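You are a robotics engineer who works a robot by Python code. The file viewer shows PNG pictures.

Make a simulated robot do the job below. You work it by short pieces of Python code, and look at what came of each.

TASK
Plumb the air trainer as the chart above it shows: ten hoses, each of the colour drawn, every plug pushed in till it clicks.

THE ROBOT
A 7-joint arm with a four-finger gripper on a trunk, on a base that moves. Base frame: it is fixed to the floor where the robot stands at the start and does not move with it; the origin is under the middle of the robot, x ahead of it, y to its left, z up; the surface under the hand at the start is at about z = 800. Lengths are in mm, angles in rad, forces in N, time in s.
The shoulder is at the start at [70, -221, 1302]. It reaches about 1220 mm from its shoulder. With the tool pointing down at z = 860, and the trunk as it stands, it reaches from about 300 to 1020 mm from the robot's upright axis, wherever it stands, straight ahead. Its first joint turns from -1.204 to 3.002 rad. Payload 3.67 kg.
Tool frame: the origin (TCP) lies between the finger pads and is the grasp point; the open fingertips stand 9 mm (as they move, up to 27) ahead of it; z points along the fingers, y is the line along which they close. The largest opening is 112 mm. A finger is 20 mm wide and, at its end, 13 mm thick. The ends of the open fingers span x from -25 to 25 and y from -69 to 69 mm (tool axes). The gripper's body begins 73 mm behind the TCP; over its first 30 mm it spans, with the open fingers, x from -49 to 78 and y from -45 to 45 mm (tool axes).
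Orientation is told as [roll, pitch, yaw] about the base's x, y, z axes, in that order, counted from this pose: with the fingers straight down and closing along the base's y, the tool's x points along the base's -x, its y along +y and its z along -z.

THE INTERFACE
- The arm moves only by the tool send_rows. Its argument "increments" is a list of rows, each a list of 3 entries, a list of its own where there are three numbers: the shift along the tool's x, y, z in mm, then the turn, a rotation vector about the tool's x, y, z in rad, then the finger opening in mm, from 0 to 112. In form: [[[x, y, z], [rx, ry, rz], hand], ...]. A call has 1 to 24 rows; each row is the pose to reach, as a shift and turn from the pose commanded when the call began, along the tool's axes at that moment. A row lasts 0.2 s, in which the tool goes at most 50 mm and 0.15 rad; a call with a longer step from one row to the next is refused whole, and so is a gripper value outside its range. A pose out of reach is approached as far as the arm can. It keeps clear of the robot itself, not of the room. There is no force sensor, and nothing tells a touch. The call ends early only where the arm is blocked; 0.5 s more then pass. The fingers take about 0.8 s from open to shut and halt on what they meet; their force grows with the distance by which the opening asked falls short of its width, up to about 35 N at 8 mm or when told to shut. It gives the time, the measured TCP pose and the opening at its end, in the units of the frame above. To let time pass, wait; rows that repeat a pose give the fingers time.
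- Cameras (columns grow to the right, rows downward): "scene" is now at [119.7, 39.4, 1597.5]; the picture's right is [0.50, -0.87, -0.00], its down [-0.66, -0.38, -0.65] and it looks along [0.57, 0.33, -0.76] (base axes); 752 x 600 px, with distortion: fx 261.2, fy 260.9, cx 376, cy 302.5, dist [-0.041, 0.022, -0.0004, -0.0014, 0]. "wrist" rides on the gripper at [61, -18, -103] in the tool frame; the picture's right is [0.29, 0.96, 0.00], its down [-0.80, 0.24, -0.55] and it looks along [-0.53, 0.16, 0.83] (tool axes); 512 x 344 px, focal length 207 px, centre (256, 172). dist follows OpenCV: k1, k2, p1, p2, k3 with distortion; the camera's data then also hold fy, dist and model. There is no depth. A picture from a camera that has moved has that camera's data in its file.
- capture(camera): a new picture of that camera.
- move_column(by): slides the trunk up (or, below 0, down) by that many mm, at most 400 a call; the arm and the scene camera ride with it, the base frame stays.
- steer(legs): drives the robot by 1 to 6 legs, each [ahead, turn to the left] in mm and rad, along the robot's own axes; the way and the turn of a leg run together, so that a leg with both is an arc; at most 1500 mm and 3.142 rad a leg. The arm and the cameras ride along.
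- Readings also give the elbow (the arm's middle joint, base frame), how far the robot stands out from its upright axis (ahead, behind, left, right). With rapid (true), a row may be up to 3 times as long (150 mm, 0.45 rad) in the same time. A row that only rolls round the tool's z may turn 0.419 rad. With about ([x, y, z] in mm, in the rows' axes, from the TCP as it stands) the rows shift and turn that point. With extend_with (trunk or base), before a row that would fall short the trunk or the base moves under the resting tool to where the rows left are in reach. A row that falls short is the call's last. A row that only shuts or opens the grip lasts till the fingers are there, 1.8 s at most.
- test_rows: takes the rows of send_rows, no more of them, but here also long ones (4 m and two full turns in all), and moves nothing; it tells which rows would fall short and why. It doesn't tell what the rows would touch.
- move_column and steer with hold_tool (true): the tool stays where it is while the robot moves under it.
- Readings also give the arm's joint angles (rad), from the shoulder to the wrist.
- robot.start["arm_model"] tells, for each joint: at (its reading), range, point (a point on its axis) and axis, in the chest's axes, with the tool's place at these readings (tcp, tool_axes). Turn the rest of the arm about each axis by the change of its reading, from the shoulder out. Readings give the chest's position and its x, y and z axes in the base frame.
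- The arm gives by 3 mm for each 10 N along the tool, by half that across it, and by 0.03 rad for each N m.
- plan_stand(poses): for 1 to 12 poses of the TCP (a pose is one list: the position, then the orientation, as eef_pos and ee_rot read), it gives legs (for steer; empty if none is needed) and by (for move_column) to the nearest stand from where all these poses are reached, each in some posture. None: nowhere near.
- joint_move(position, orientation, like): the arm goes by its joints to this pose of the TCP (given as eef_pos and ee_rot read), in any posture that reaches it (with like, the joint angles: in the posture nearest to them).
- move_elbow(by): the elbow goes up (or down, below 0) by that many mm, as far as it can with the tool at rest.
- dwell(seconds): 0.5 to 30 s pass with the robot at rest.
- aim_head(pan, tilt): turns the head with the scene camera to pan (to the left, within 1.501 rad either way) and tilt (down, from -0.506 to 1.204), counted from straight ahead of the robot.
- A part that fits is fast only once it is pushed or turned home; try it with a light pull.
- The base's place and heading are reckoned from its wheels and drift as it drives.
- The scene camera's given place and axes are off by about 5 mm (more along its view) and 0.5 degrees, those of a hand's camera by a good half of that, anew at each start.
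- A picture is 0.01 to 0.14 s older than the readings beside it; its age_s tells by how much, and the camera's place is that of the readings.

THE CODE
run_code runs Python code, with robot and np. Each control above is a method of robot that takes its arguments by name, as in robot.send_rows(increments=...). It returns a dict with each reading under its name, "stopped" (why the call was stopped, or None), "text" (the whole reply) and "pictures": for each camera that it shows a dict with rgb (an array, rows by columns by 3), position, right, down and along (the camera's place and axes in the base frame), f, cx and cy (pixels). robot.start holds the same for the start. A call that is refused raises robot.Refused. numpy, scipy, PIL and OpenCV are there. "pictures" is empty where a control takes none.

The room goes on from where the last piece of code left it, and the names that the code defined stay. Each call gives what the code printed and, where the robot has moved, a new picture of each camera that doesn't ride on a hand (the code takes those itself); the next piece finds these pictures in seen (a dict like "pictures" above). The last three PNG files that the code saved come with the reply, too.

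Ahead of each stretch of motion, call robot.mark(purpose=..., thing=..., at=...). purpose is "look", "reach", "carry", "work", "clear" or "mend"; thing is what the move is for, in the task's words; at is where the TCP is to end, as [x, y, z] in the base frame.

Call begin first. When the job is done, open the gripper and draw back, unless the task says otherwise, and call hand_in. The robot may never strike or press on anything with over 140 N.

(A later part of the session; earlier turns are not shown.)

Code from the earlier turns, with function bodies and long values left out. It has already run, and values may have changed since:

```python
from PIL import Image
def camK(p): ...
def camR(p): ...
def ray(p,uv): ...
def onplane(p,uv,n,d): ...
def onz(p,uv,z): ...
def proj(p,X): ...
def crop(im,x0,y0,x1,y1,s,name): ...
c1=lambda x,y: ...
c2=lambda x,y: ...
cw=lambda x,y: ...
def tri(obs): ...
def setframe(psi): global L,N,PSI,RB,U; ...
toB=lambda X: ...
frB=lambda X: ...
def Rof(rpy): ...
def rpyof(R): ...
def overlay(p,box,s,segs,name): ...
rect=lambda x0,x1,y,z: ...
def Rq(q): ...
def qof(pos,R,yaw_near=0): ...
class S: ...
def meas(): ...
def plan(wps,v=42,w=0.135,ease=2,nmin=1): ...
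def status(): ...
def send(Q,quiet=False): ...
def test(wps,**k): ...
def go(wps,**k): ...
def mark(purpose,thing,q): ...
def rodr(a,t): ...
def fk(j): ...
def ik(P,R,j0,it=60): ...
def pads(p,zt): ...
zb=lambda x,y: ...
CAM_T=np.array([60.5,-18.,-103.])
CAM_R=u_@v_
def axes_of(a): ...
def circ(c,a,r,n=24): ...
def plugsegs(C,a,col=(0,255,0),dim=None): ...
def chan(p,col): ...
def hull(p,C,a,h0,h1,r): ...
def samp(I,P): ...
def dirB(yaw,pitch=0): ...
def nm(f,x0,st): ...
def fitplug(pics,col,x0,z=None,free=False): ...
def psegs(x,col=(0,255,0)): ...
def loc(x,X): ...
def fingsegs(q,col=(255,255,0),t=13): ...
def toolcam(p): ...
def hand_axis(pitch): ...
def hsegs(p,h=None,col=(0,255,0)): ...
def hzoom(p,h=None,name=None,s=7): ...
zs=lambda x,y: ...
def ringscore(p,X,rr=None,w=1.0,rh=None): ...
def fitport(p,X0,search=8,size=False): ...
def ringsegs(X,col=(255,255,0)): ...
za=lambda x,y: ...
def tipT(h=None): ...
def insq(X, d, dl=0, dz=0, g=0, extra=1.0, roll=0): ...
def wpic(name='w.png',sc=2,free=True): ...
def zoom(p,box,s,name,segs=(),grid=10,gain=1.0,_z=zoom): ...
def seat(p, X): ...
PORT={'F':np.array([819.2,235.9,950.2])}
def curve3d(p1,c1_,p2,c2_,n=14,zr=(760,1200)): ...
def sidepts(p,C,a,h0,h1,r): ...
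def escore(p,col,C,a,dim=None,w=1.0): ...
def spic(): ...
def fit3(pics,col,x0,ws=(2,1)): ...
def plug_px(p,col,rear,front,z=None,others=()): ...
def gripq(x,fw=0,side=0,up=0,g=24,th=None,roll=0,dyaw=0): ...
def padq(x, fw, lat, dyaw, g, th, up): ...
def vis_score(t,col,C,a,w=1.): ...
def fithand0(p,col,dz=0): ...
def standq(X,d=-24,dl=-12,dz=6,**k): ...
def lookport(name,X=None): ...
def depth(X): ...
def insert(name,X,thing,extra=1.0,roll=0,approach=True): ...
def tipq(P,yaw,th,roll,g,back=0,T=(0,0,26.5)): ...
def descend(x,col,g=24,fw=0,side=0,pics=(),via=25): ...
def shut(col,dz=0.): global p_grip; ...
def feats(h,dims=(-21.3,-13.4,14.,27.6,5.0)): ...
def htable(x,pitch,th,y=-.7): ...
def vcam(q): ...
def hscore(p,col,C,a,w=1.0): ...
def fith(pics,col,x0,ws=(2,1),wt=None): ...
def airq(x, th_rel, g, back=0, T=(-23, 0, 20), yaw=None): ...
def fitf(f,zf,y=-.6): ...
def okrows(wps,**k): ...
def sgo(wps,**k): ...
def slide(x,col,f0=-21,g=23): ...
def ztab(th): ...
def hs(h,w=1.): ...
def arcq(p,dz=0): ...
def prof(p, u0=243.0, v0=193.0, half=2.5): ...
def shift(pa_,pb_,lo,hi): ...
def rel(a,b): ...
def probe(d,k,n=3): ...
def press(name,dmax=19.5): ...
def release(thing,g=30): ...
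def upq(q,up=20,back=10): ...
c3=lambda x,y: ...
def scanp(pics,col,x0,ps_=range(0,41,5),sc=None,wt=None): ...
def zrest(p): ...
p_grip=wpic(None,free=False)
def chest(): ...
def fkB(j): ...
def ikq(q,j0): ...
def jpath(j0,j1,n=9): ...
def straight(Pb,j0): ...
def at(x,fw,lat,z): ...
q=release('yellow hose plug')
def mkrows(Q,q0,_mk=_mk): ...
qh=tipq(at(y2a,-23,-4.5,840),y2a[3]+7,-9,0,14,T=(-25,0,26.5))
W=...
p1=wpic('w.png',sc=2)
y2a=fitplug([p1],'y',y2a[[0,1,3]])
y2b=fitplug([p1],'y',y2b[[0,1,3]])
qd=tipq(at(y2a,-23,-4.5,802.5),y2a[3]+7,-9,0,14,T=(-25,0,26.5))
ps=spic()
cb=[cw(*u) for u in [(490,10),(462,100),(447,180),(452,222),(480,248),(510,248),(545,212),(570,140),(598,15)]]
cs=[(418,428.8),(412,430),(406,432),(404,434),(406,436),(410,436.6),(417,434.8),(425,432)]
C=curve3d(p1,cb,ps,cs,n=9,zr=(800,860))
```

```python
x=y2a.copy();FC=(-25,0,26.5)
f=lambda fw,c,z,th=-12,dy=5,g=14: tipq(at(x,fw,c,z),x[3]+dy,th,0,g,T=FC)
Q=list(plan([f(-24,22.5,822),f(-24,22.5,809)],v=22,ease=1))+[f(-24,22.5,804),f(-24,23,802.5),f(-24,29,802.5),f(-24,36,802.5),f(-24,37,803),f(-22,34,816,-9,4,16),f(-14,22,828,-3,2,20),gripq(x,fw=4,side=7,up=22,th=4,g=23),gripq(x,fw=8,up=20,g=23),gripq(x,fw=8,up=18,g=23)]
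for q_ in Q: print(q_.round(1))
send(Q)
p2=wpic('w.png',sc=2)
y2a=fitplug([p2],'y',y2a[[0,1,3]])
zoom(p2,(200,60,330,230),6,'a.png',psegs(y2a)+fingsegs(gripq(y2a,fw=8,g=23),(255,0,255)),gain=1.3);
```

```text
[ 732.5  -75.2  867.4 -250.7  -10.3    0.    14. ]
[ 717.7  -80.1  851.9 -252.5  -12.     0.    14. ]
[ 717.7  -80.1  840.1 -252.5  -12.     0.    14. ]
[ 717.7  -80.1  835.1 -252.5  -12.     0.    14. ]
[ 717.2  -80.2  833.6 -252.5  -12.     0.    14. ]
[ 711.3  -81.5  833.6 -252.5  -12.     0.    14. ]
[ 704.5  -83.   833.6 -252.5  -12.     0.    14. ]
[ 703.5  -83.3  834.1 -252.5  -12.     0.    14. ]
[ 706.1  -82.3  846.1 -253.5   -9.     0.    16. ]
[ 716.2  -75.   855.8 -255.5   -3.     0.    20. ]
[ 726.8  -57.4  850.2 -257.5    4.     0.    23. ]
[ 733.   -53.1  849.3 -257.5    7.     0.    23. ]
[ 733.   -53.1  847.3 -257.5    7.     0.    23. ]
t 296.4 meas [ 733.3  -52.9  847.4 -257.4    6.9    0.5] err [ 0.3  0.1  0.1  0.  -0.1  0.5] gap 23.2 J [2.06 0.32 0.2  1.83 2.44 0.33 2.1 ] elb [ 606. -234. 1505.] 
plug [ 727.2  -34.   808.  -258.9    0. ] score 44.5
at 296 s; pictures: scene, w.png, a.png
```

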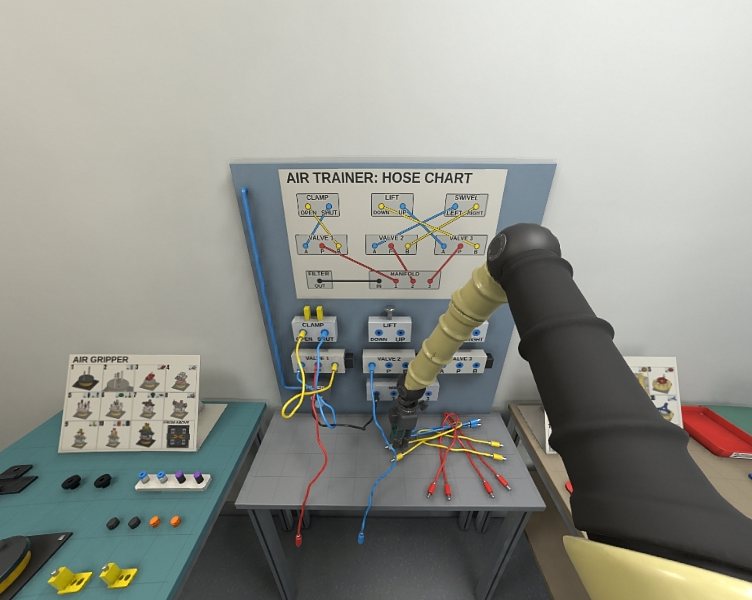

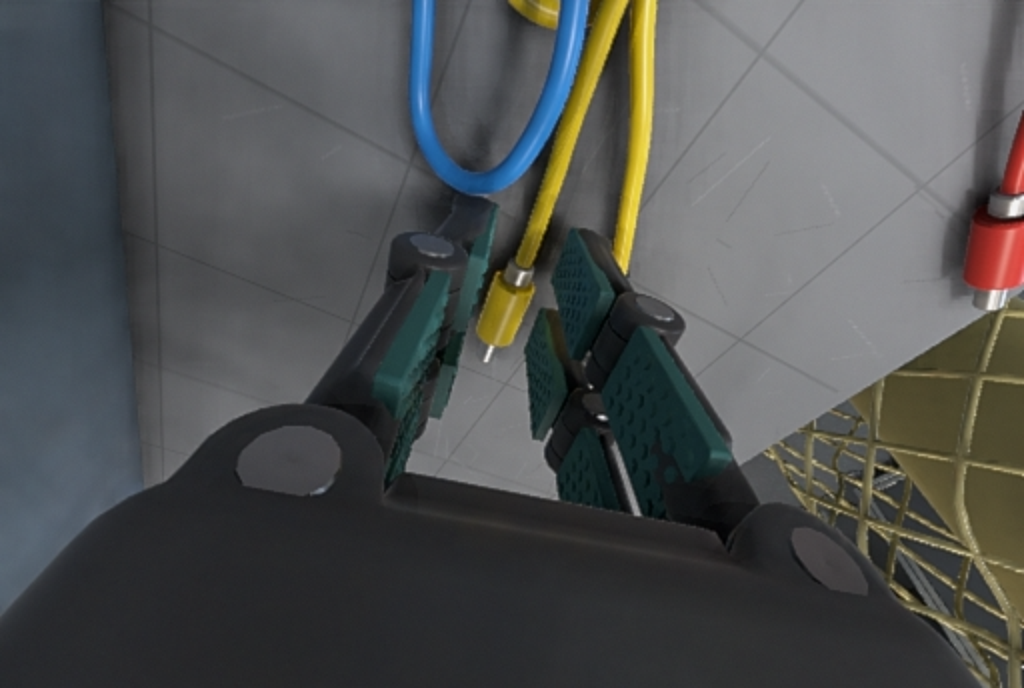

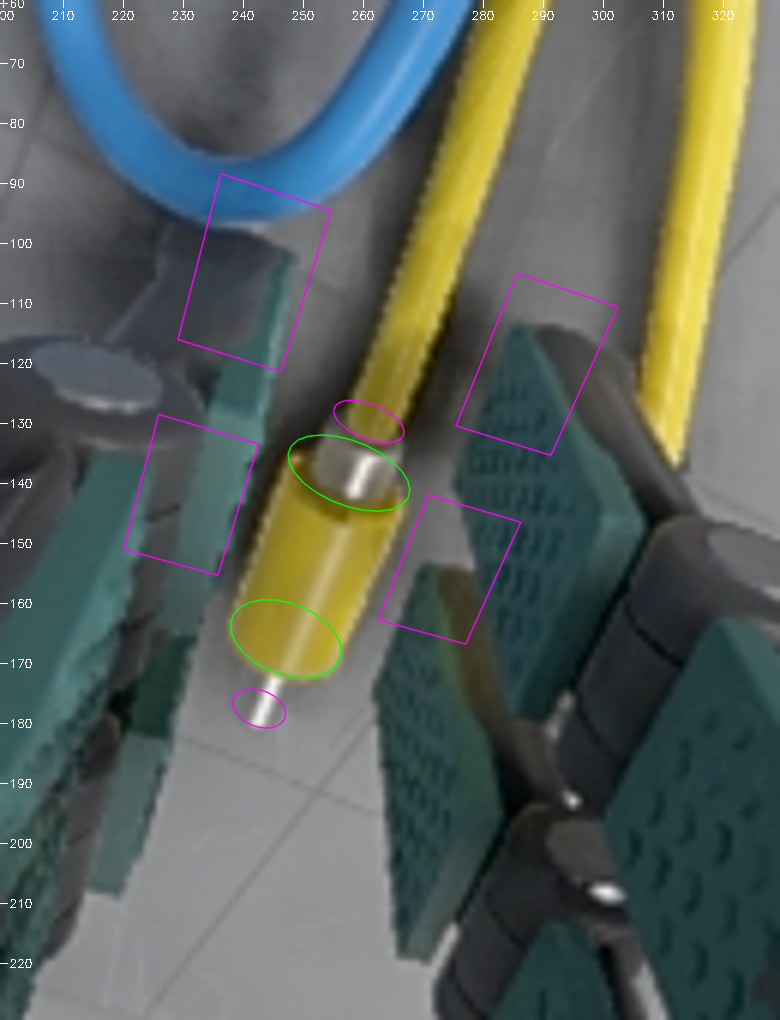

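```python
x=y2a.copy();x[3]+=1
send([gripq(x,fw=10,up=12,g=23),gripq(x,fw=10,up=3,g=23),gripq(x,fw=6,up=.5,g=23),gripq(x,fw=1,up=-.3,g=23),gripq(x,fw=0,up=-.7,g=23)])
p3=wpic(None,free=False);x2=fitplug([p3],'y',x[[0,1,3]]);t=p3['R'].T@(frB(x2[:3])-p3['tcp']);print('in tool',t.round(1),'dyaw',round(x2[3]-p3['q'][3],1))
S.open=zoom(p3,(205,125,300,225),7,None,psegs(x2),gain=1.3)
if abs(t[0]+24.3)<2.3 and t[2]<25.3:
    shut('y');zoom(p_grip,(220,140,280,215),11,'b.png',gain=1.4)
else: Image.fromarray(S.open).save('a.png')
```

```text
t 297.8 meas [ 730.7  -59.9  830.1 -257.6    6.9   -0.1] err [-2.4  1.3  1.5  0.2 -0.1 -0.1] gap 23.2 J [2.03 0.33 0.19 1.82 2.43 0.3  2.1 ] elb [ 608. -238. 1493.] 
plug [ 726.   -33.1  808.  -259.1    0. ] score 41.8
in tool [-24.4  -0.2  25.5] dyaw -1.5
at 298 s; pictures: scene, a.png
```

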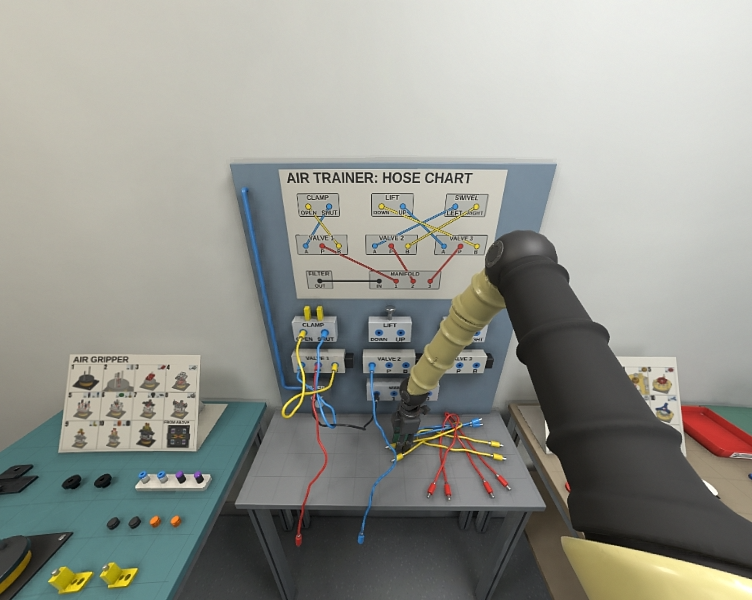

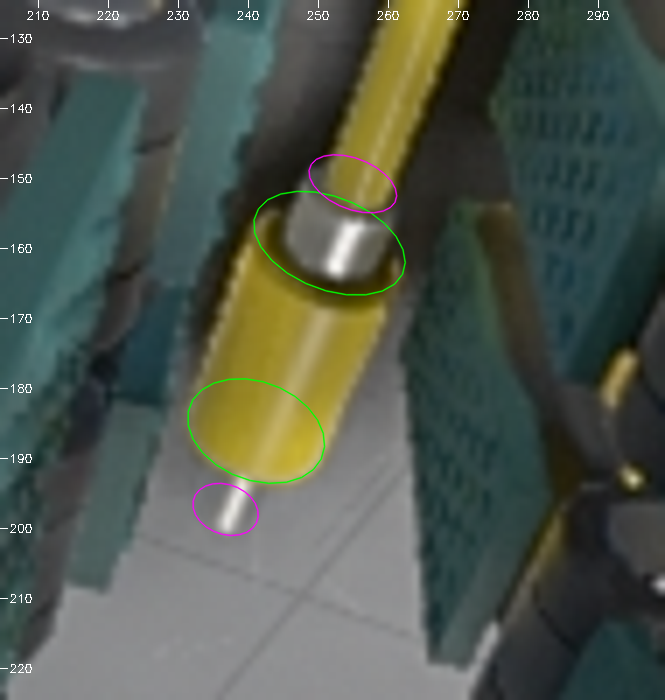

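```python
shut('y');zoom(p_grip,(220,140,280,215),11,'a.png',gain=1.4);
```

```text
t 298.5 meas [ 732.   -61.7  829.8 -257.6    6.9   -0.1] err [-1.  -0.5  1.2  0.3 -0.1 -0.1] gap 16.2 J [2.03 0.33 0.19 1.82 2.43 0.3  2.09] elb [ 610. -236. 1486.] 
in hand [-24.5  -0.9  24.5   7. ] 39.4
at 299 s; pictures: scene, a.png
```

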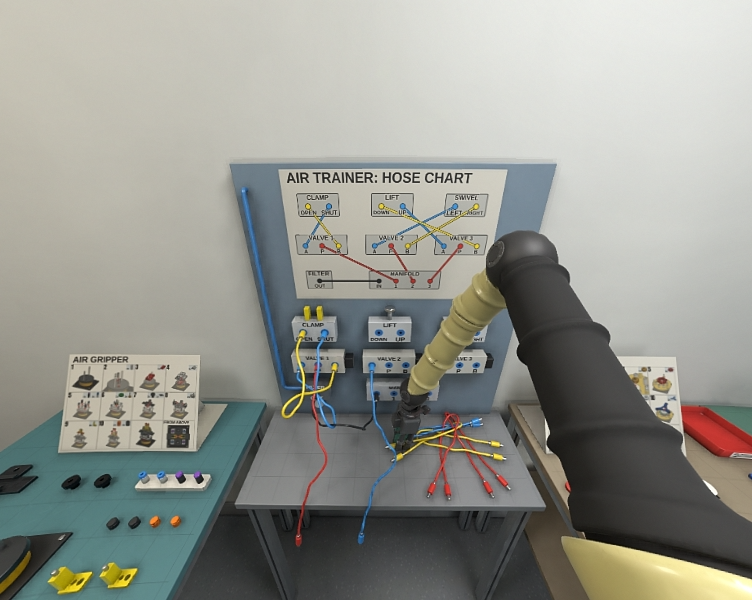

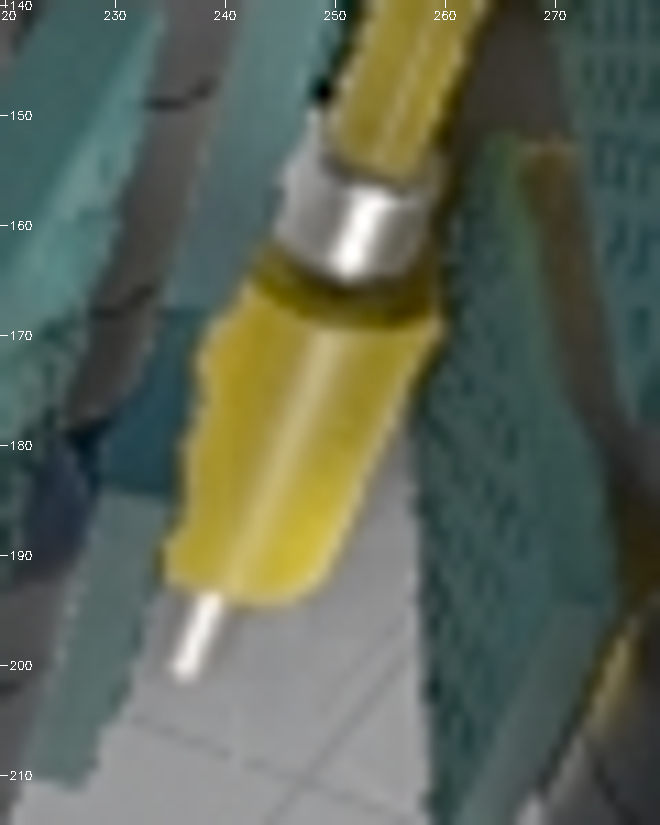

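```python
fitf([156,165,169.2,194.6,201.7],ztab(p_grip['q'][4]))
mark('carry','second yellow hose to valve 3 B',standq(PORT['3B']))
sgo([(728,-64,860,-257,7,0,0),(712,-110,960,-250,7,0,0),(690,-210,1060,-225,5,0,0),(675,-300,1130,-185,0,0,0)],v=40)
p=wpic('w.png',sc=2);ps=spic();zoom(ps,(370,300,540,510),6,'s.png',gain=1.15);
```

```text
hand [-24.8  -0.6  24.5   7.1] [ 0.3 -0.1 -0.2 -0.1  0.1] tip [-52.6  -0.6  28. ]
t 302.0 meas [ 675.4 -300.5 1128.4 -185.2    0.1    0.1] err [ 0.4 -0.5 -1.6 -0.2  0.1  0.1] gap 16.2 J [2.84 0.88 0.   2.1  2.04 0.98 0.84] elb [ 353. -550. 1605.]
at 303 s; pictures: scene, w.png, s.png
```

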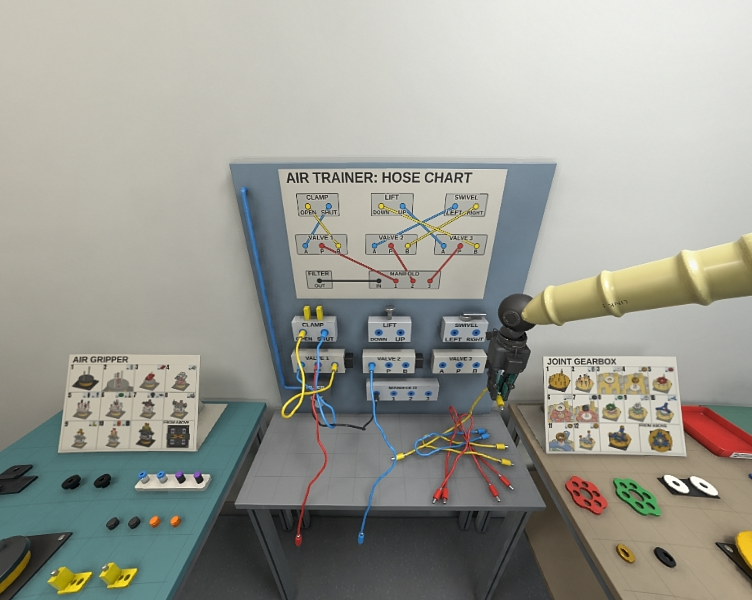

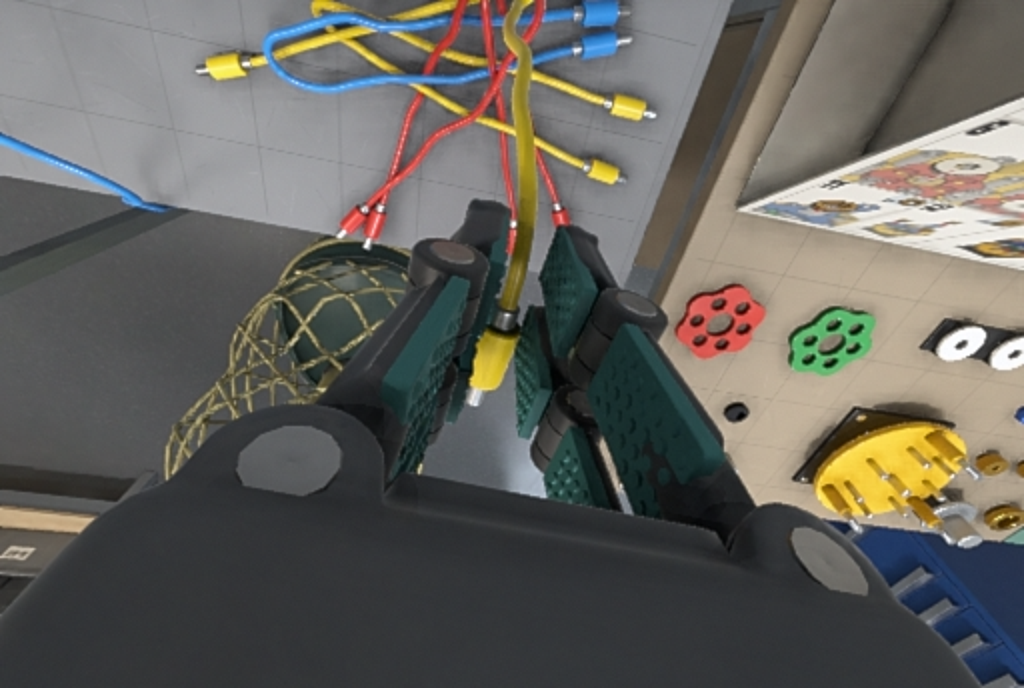

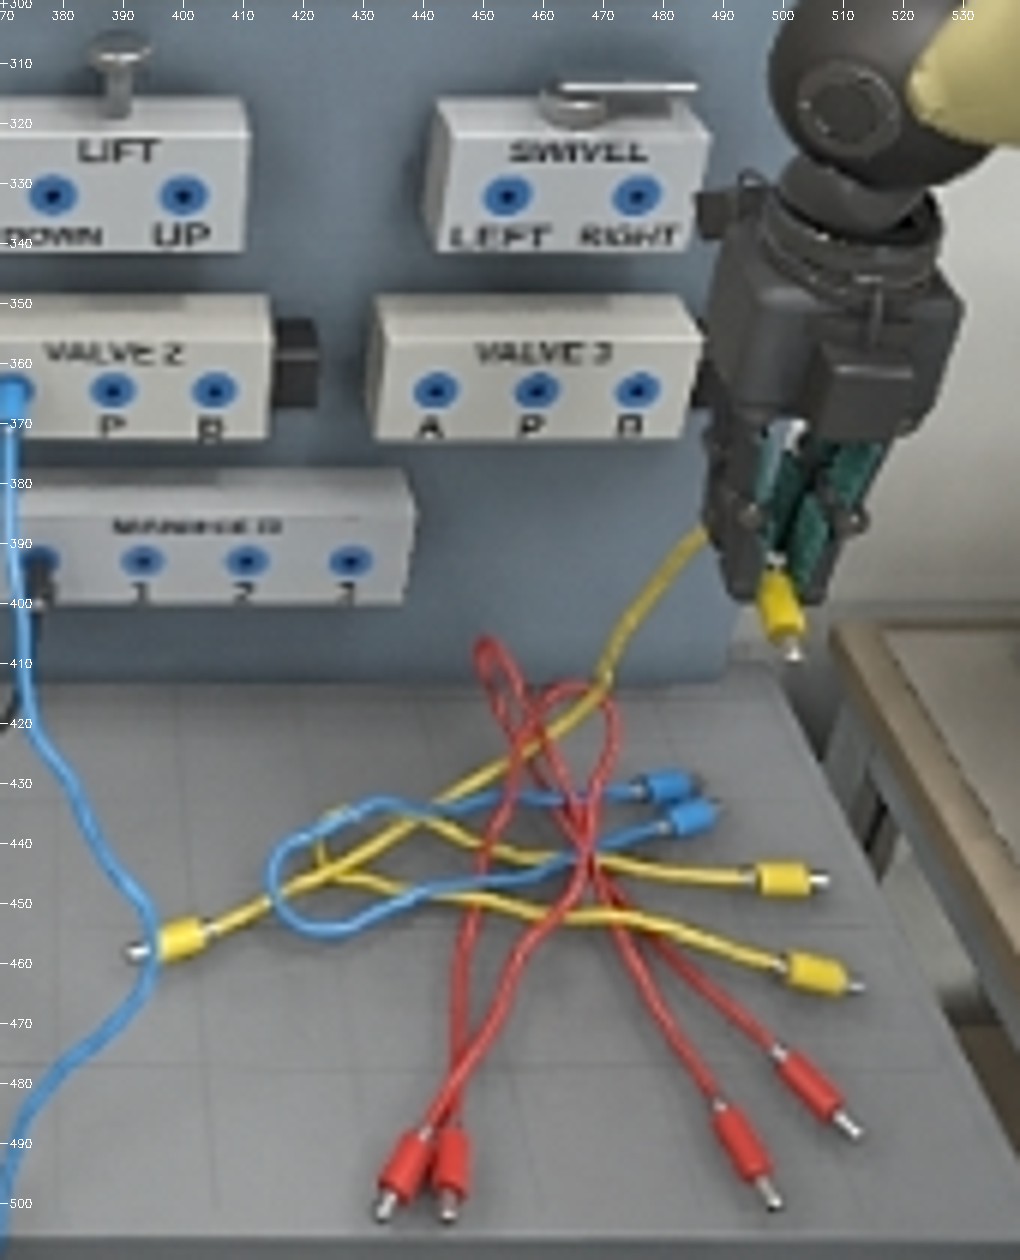

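```python
W=[(695,-310,1200,-150,6,0,0),(715,-320,1275,-100,25,0,0)]
sgo(W,v=35)
p=wpic('w.png',sc=2);ps=spic();zoom(ps,(370,270,560,510),5,'s.png',gain=1.15);
```

```text
t 306.4 meas [ 715.  -319.1 1275.3  -99.9   24.9    0.2] err [-0.   0.9  0.3  0.1 -0.1  0.2] gap 16.2 J [ 2.78  0.81  0.28  1.93  1.94  1.55 -0.6 ] elb [ 376. -512. 1633.]
at 308 s; pictures: scene, w.png, s.png
```

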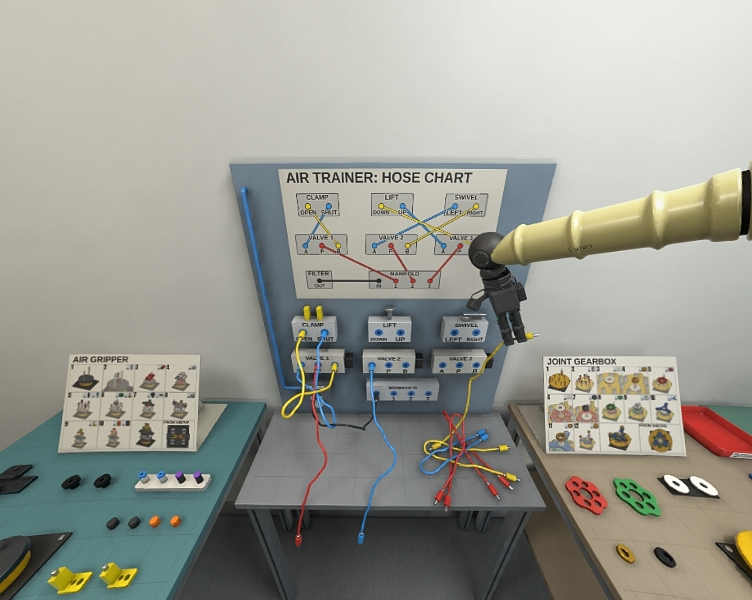

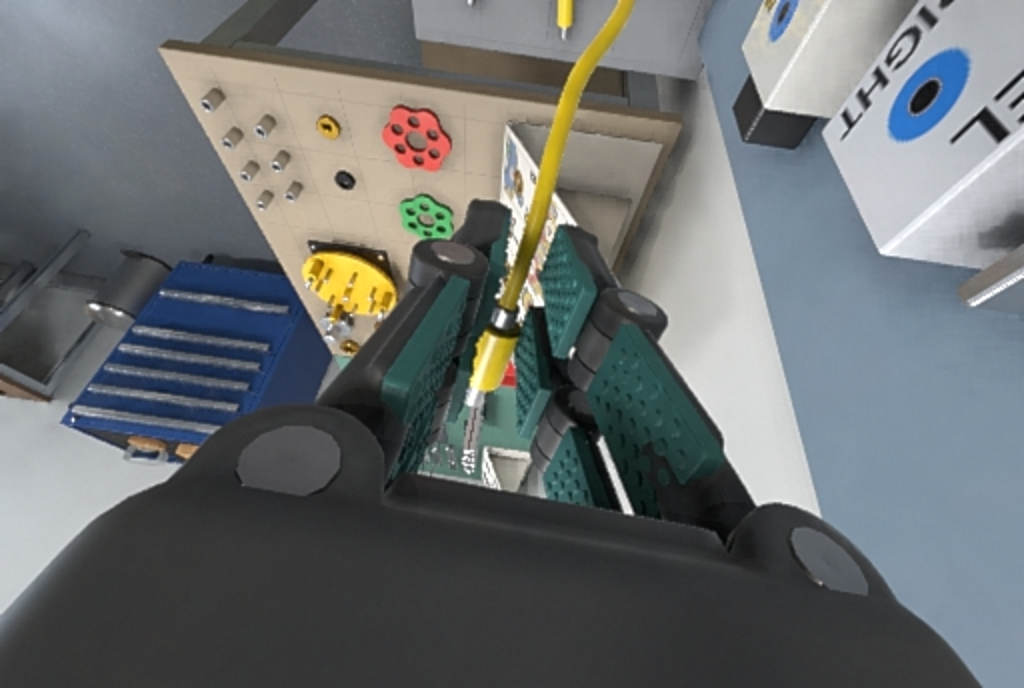

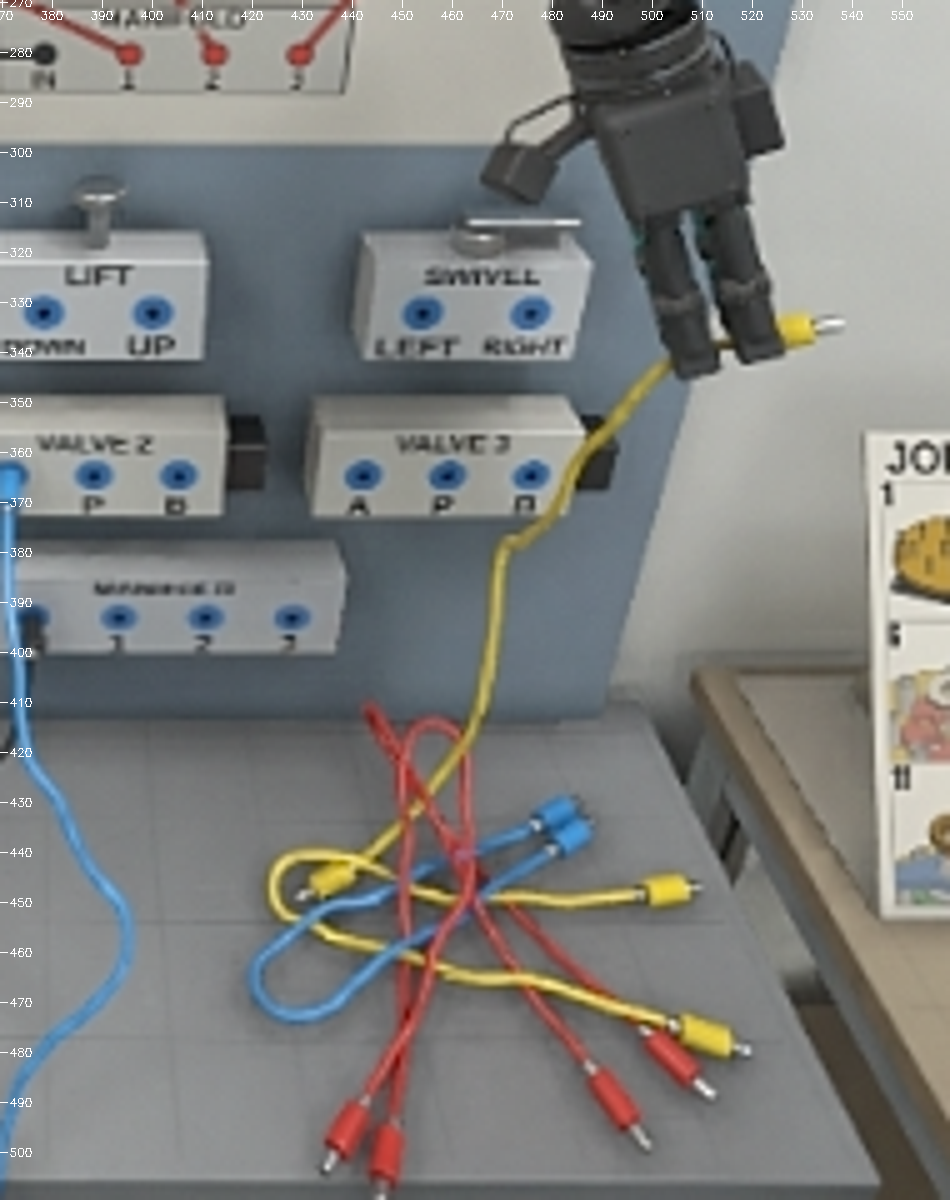

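```python
W=[(725,-335,1350,-85,35,0,0),(730,-340,1430,-65,42,0,0)]
sgo(W,v=30)
ps=spic();zoom(ps,(370,230,570,520),4,'s.png',gain=1.15);
```

```text
t 312.0 meas [ 730.2 -340.2 1431.5  -65.    41.9   -0.3] err [ 0.2 -0.2  1.5  0.  -0.1 -0.3] gap 16.2 J [ 2.96  0.82  0.38  1.96  1.62  1.68 -1.19] elb [ 316. -529. 1656.]
at 313 s; pictures: scene, s.png
```

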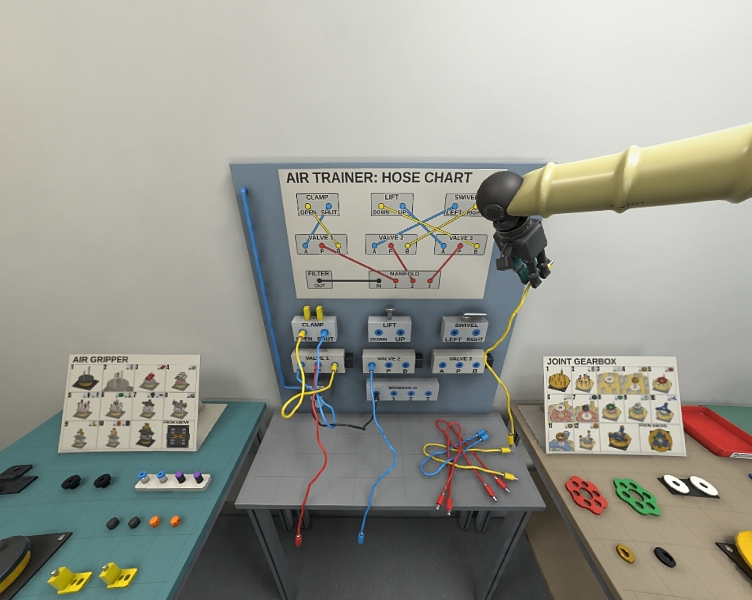

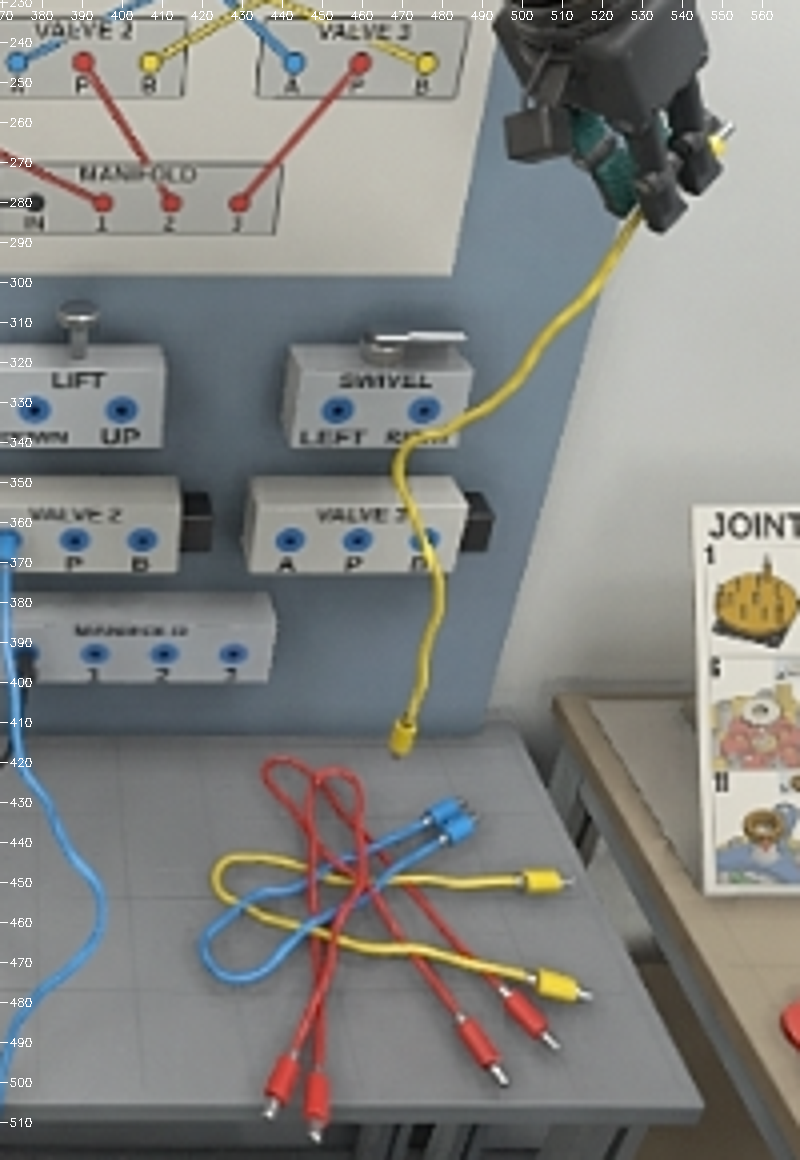

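```python
X=PORT['3B'];qs=standq(X,dl=-8);print(qs.round(1))
W=[(660,-375,1400,-35,35,0,0),(590,-395,1330,-12,22,0,0),(580,-390,1200,0,12,0,0),(620,-360,1120,0,8,0,0),(700,-318,1104,0,qs[4],0,0),qs]
test(W,v=36)
```

```text
[ 742.8 -307.4 1101.3    0.3    8.1    0.     0. ]
20 rows; every row is in reach
at 317 s; pictures: scene
```

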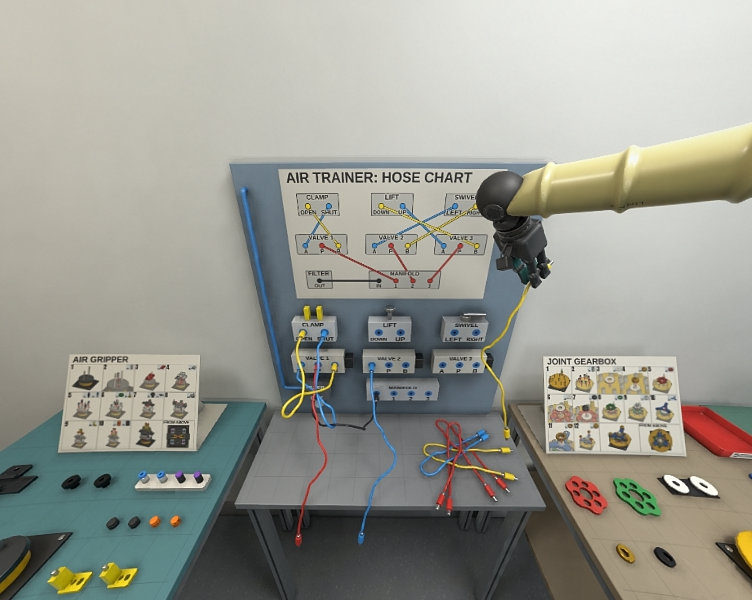

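```python
W=[(650,-365,1420,-38,35,0,0),(570,-385,1375,-14,24,0,0),(555,-385,1240,0,12,0,0),(600,-365,1130,0,8,0,0),(700,-318,1104,0,qs[4],0,0),qs]
mark('carry','second yellow hose to valve 3 B',qs)
sgo(W,v=36)
p,X2,X3=lookport('3B')
```

```text
t 322.6 meas [ 742.2 -304.3 1100.6    0.4    7.9   -0.1] err [-0.6  3.1 -0.7  0.1 -0.2 -0.1] gap 16.2 J [ 2.26  1.33  0.82  2.01  1.57  1.36 -2.26] elb [ 379. -646. 1374.] 
3B prior [ 822.8 -299.7 1075. ] on face [ 822.8 -300.4 1076.5] on row [ 824.8 -300.1 1075. ] score 104
hand shift [-0.6 -0.4  2.1] 34
at 324 s; pictures: scene, w.png, a.png
```

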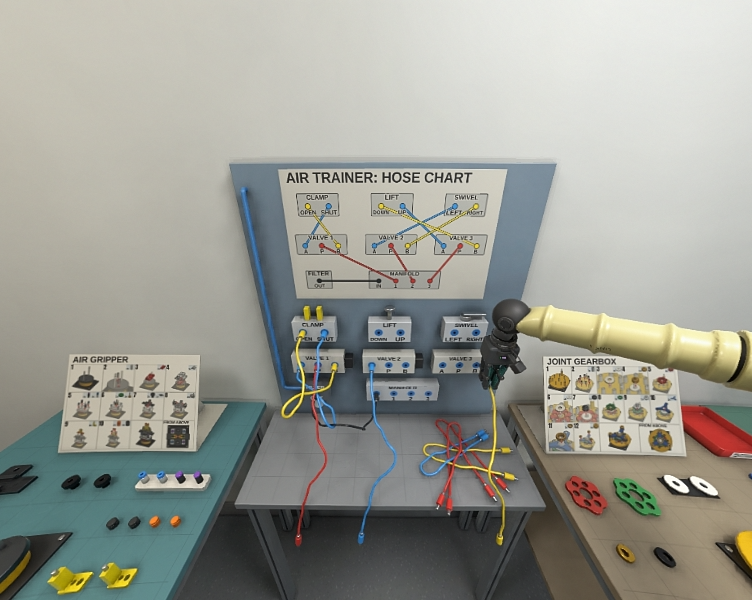

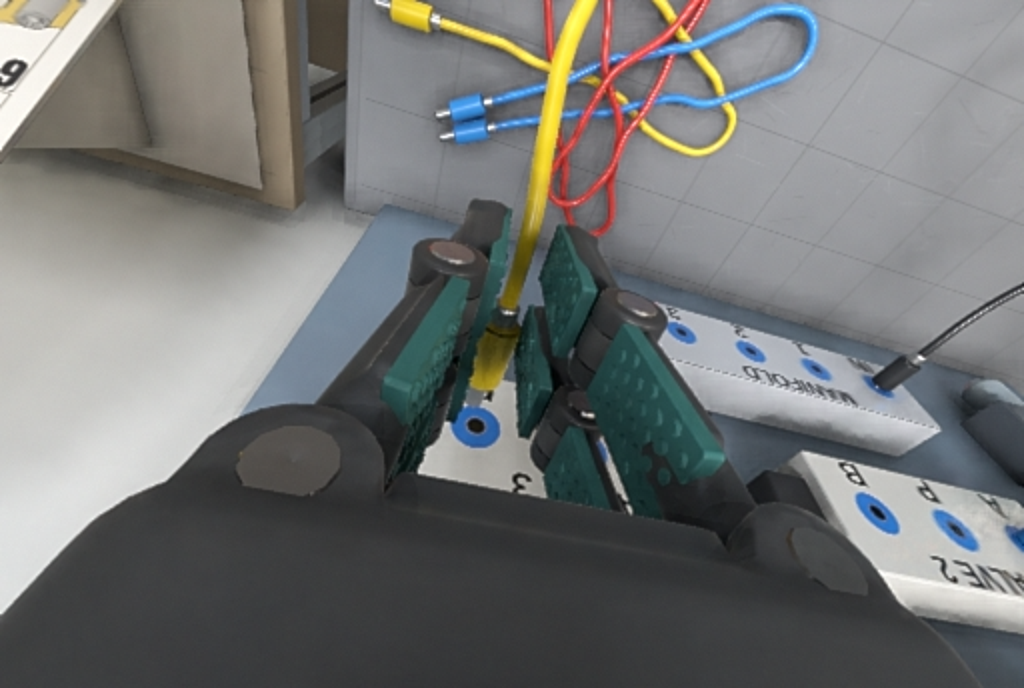

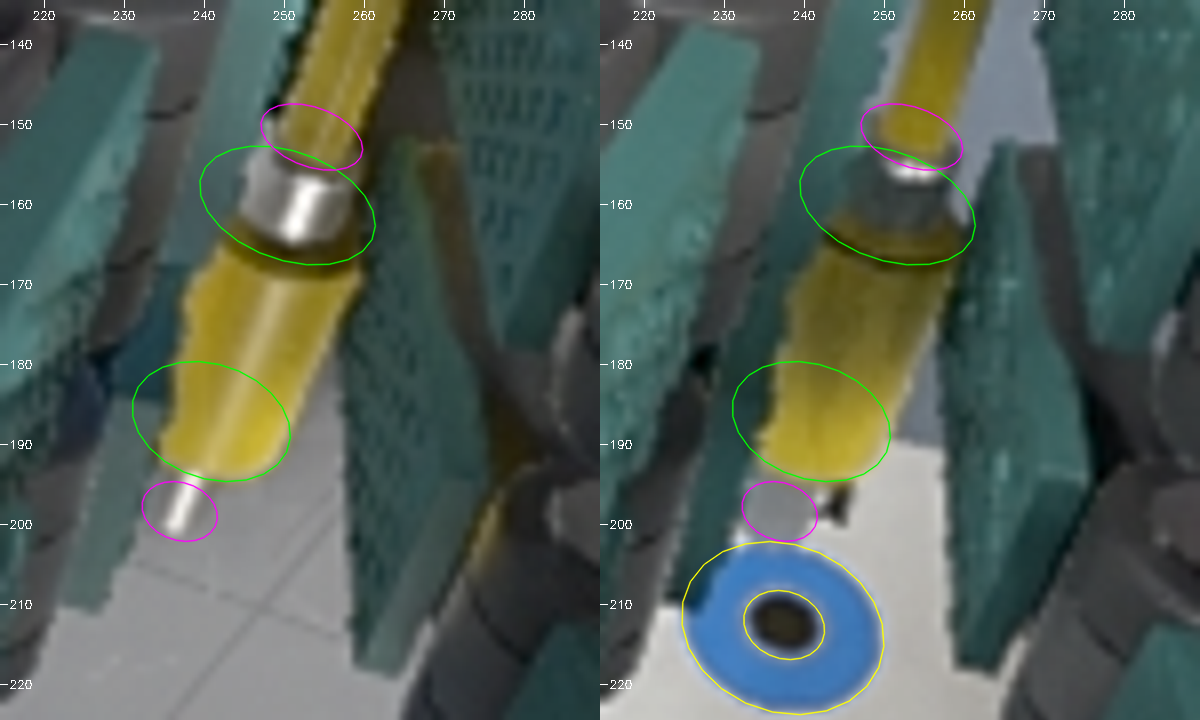

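```python
def camtcp(p): return toB(p['raw'][0]-p['raw'][1]@CAM_R.T@CAM_T)
print(camtcp(p).round(1),S.q.round(1),p['q'].round(1))
pp=wpic(None);print(camtcp(pp).round(1),fitport(pp,PORT['3B'],search=6)[0].round(1))
P_,R_,_=fkB(np.array(S.r['joint angles']));print(qof(P_,R_).round(1))
```

```text
[ 742.3 -304.9 1103.1] [ 742.8 -307.4 1101.3    0.3    8.1    0. ] [ 742.6 -305.9 1101.5    0.4    8.    -0.1]
[ 742.2 -305.1 1103.1] [ 822.8 -300.2 1076.6]
[ 741.9 -304.4 1101.5    0.5    7.9   -0.3]
at 325 s; pictures: none, as the robot has not moved
```

```python
def posebest(p):
    P_,R_,_=fkB(np.array(S.r['joint angles']));return (camtcp(p)+meas()[:3])/2
def lineup(name,X,thing,d=-9,off=(0,0,0),**k):
    mark('work',thing,insq(X,12.5,**k))
    q0=np.r_[S.q,0];q1=insq(X+np.array(off),d,**k);send([q0+(q1-q0)*f for f in(.3,.75,1)],quiet=True)
    p=wpic(None,free=False);e=p['q'][:3]-S.q[:3];print('track err',(meas()-S.q).round(1),(camtcp(p)-S.q[:3]).round(1))
    X2,u,v=fitport(p,X,search=4);tip=toB(p['tcp']+p['R']@tipT());print('port',X2.round(1),round(v),'tip',tip.round(1),'port-tip',(X2-tip).round(1))
    zoom(p,(215,135,290,235),9,'a.png',ringsegs(X2)+[(p['tcp']+a@p['R'].T,c) for a,c in hsegs(p)],gain=1.3)
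    return X2,tip,e
X=np.array([823.6,-299.2,1076.0])
X2,tip,e=lineup('3B',X,'yellow hose plug into valve 3 B',d=-12,off=(0,-1,0))
```

```text
track err [ 0.5  1.1 -0.7  0.2 -0.3 -0.2] [ 0.7 -0.4  1.5]
port [ 823.6 -299.1 1077.1] 60 tip [ 812.  -299.6 1075.9] port-tip [11.6  0.4  1.2]
at 326 s; pictures: scene, a.png
```

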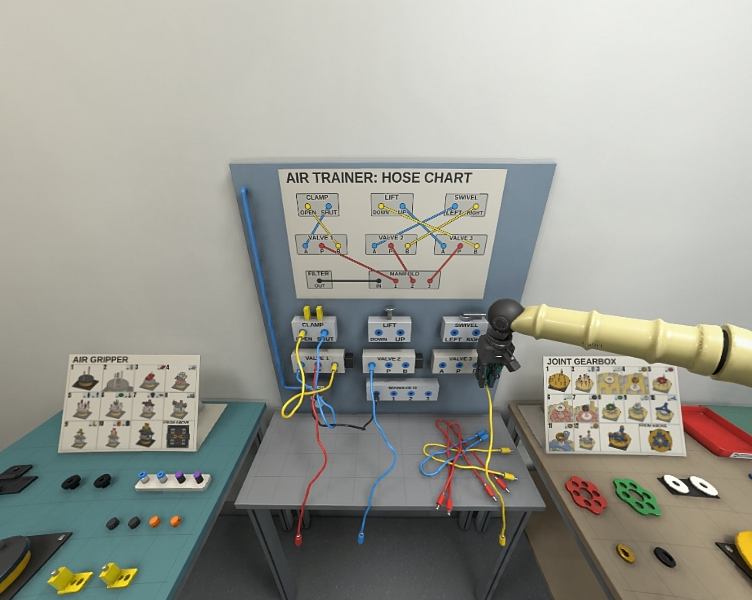

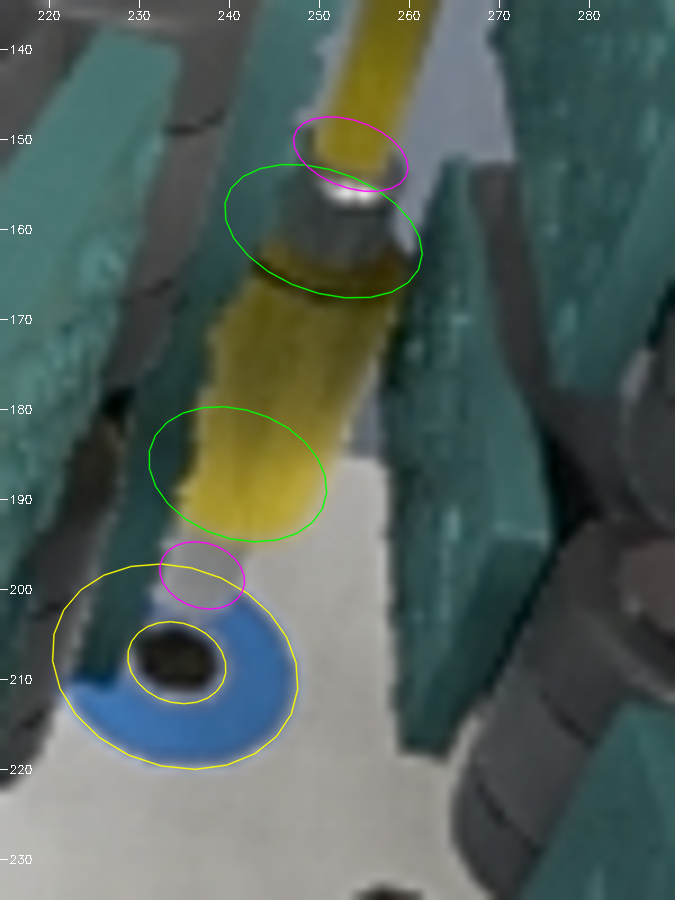

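```python
ok=insert('3B',np.array([824,-299.7,1076.2]),'yellow hose plug into valve 3 B',approach=False)
```

```text
entry: tip at [1.8 0.1 0.4]
pressed: tip at [ 9.9  0.8 -4.3] seat 5.7 gap px 3.5 tilt err -1.6
pulled to 8.0 : tip at [ 9.1 -0.   1.3] moved px -1.9 in hand px -0.2
HOLDS port est [ 821.  -299.3 1074.7]
at 331 s; pictures: scene, a.png
```

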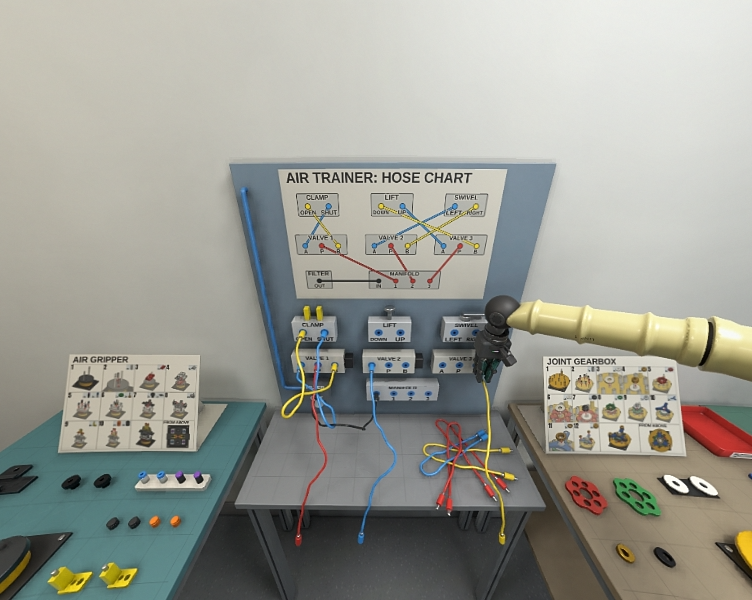

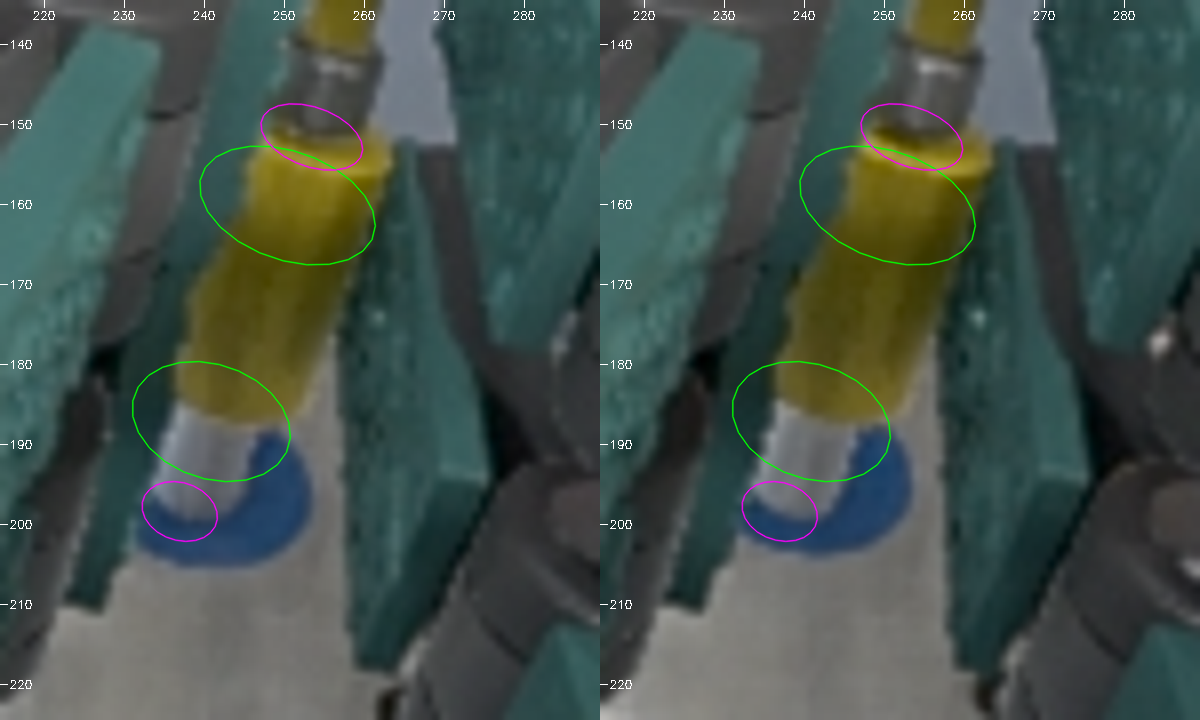

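```python
p=wpic(None,free=False);status()
ps=spic()
Image.fromarray(np.hstack([zoom(p,(220,130,280,215),10,None,gain=1.5),zoom(ps,(465,355,505,397.5+.5)if False else (465,355,505,398),20,None,gain=1.3)[:850]])).save('a.png')
```

```text
t 330.6 meas [ 777.1 -299.5 1097.7    0.4    8.1   -0.2] err [ 1.1 -0.1  1.2  0.1  0.  -0.2] gap 15.7 J [ 2.23  1.26  0.82  1.93  1.6   1.31 -2.28] elb [ 401. -628. 1396.]
at 331 s; pictures: a.png
```

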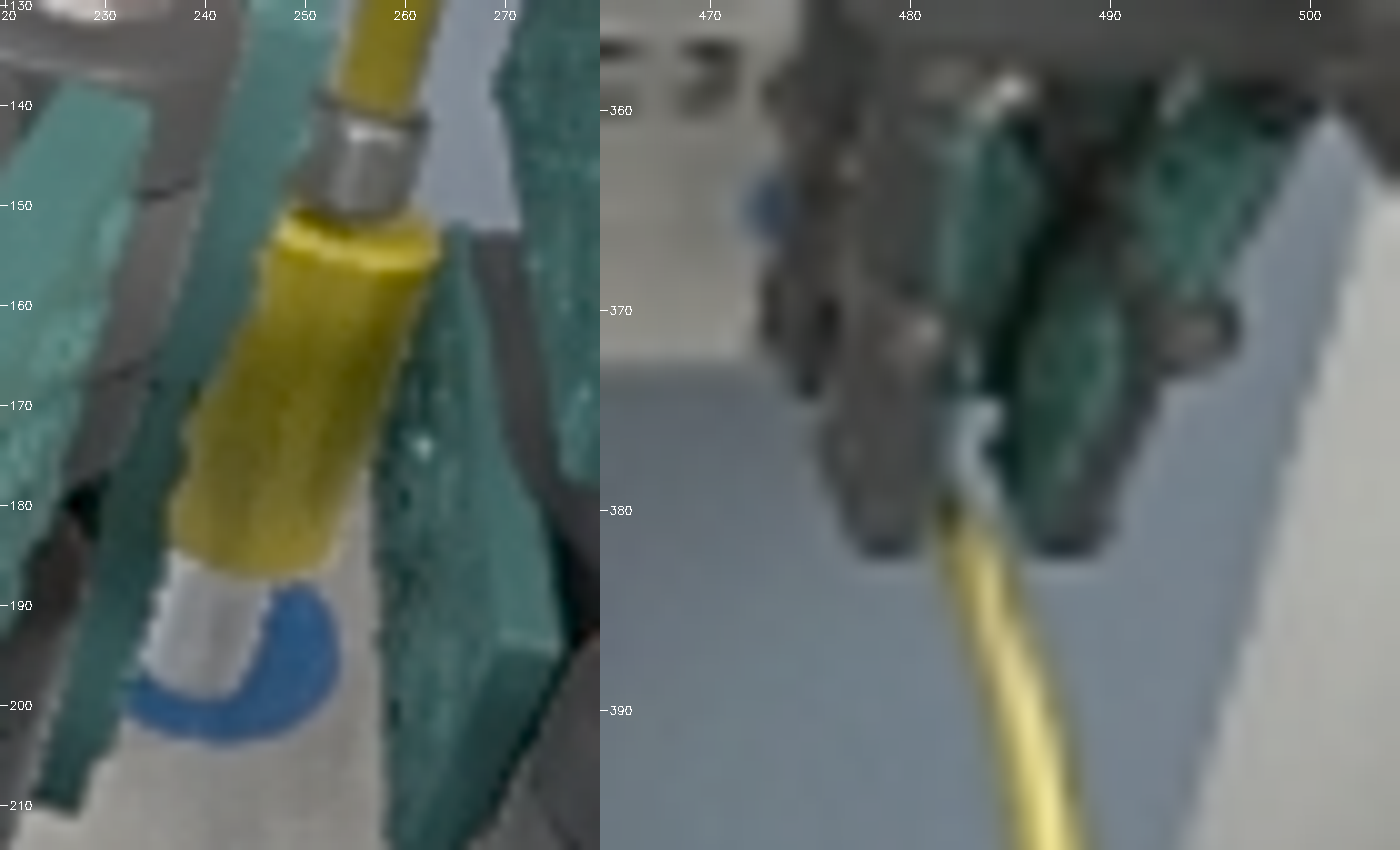

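```python
h_old=S.hand.copy()
Xp,u,v=fitport(p,np.array([823.6,-299.2,1076.]),search=4);print(Xp.round(1),v)
for z in(16,18,20,22,24,26):
    fitf([141.7,151.5,156.3,187.3,199.3],lambda x,p_:z);print('   tip in board',toB(p['tcp']+p['R']@tipT()).round(1))
print('port in tool',(p['R'].T@(frB(Xp)-p['tcp'])).round(1))
fitf([141.7,151.5,156.3,187.3,199.3],lambda x,p_:22)
zoom(p,(215,130,290,225),9,'a.png',ringsegs(Xp)+[(p['tcp']+a@p['R'].T,c) for a,c in hsegs(p)],gain=1.4);
```

```text
[ 823.6 -299.4 1079. ] 22.75011826534714
hand [-11.   -0.6  16.    0.7] [-0.4  0.6 -0.5  1.  -0.7] tip [-39.   -0.6  16.4]
   tip in board [ 817.3 -299.5 1086.7]
hand [-12.4  -0.6  18.   -0.6] [-0.3  0.6 -0.6  0.9 -0.6] tip [-40.4  -0.6  17.7]
   tip in board [ 818.9 -299.5 1085.6]
hand [-13.8  -0.6  20.   -1.9] [-0.2  0.6 -0.7  0.7 -0.5] tip [-41.8  -0.6  19.1]
   tip in board [ 820.5 -299.5 1084.5]
hand [-15.2  -0.6  22.   -3.3] [-0.   0.6 -0.8  0.6 -0.4] tip [-43.2  -0.6  20.4]
   tip in board [ 822.  -299.5 1083.4]
hand [-16.7  -0.6  24.   -4.8] [ 0.1  0.7 -0.9  0.4 -0.3] tip [-44.6  -0.6  21.7]
   tip in board [ 823.6 -299.5 1082.3]
hand [-18.1  -0.6  26.   -6.2] [ 0.2  0.7 -1.   0.3 -0.2] tip [-45.9  -0.6  23. ]
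   tip in board [ 825.1 -299.5 1081.2]
port in tool [-44.1  -0.5  24.9]
hand [-15.2  -0.6  22.   -3.3] [-0.   0.6 -0.8  0.6 -0.4] tip [-43.2  -0.6  20.4]
at 331 s; pictures: a.png
```

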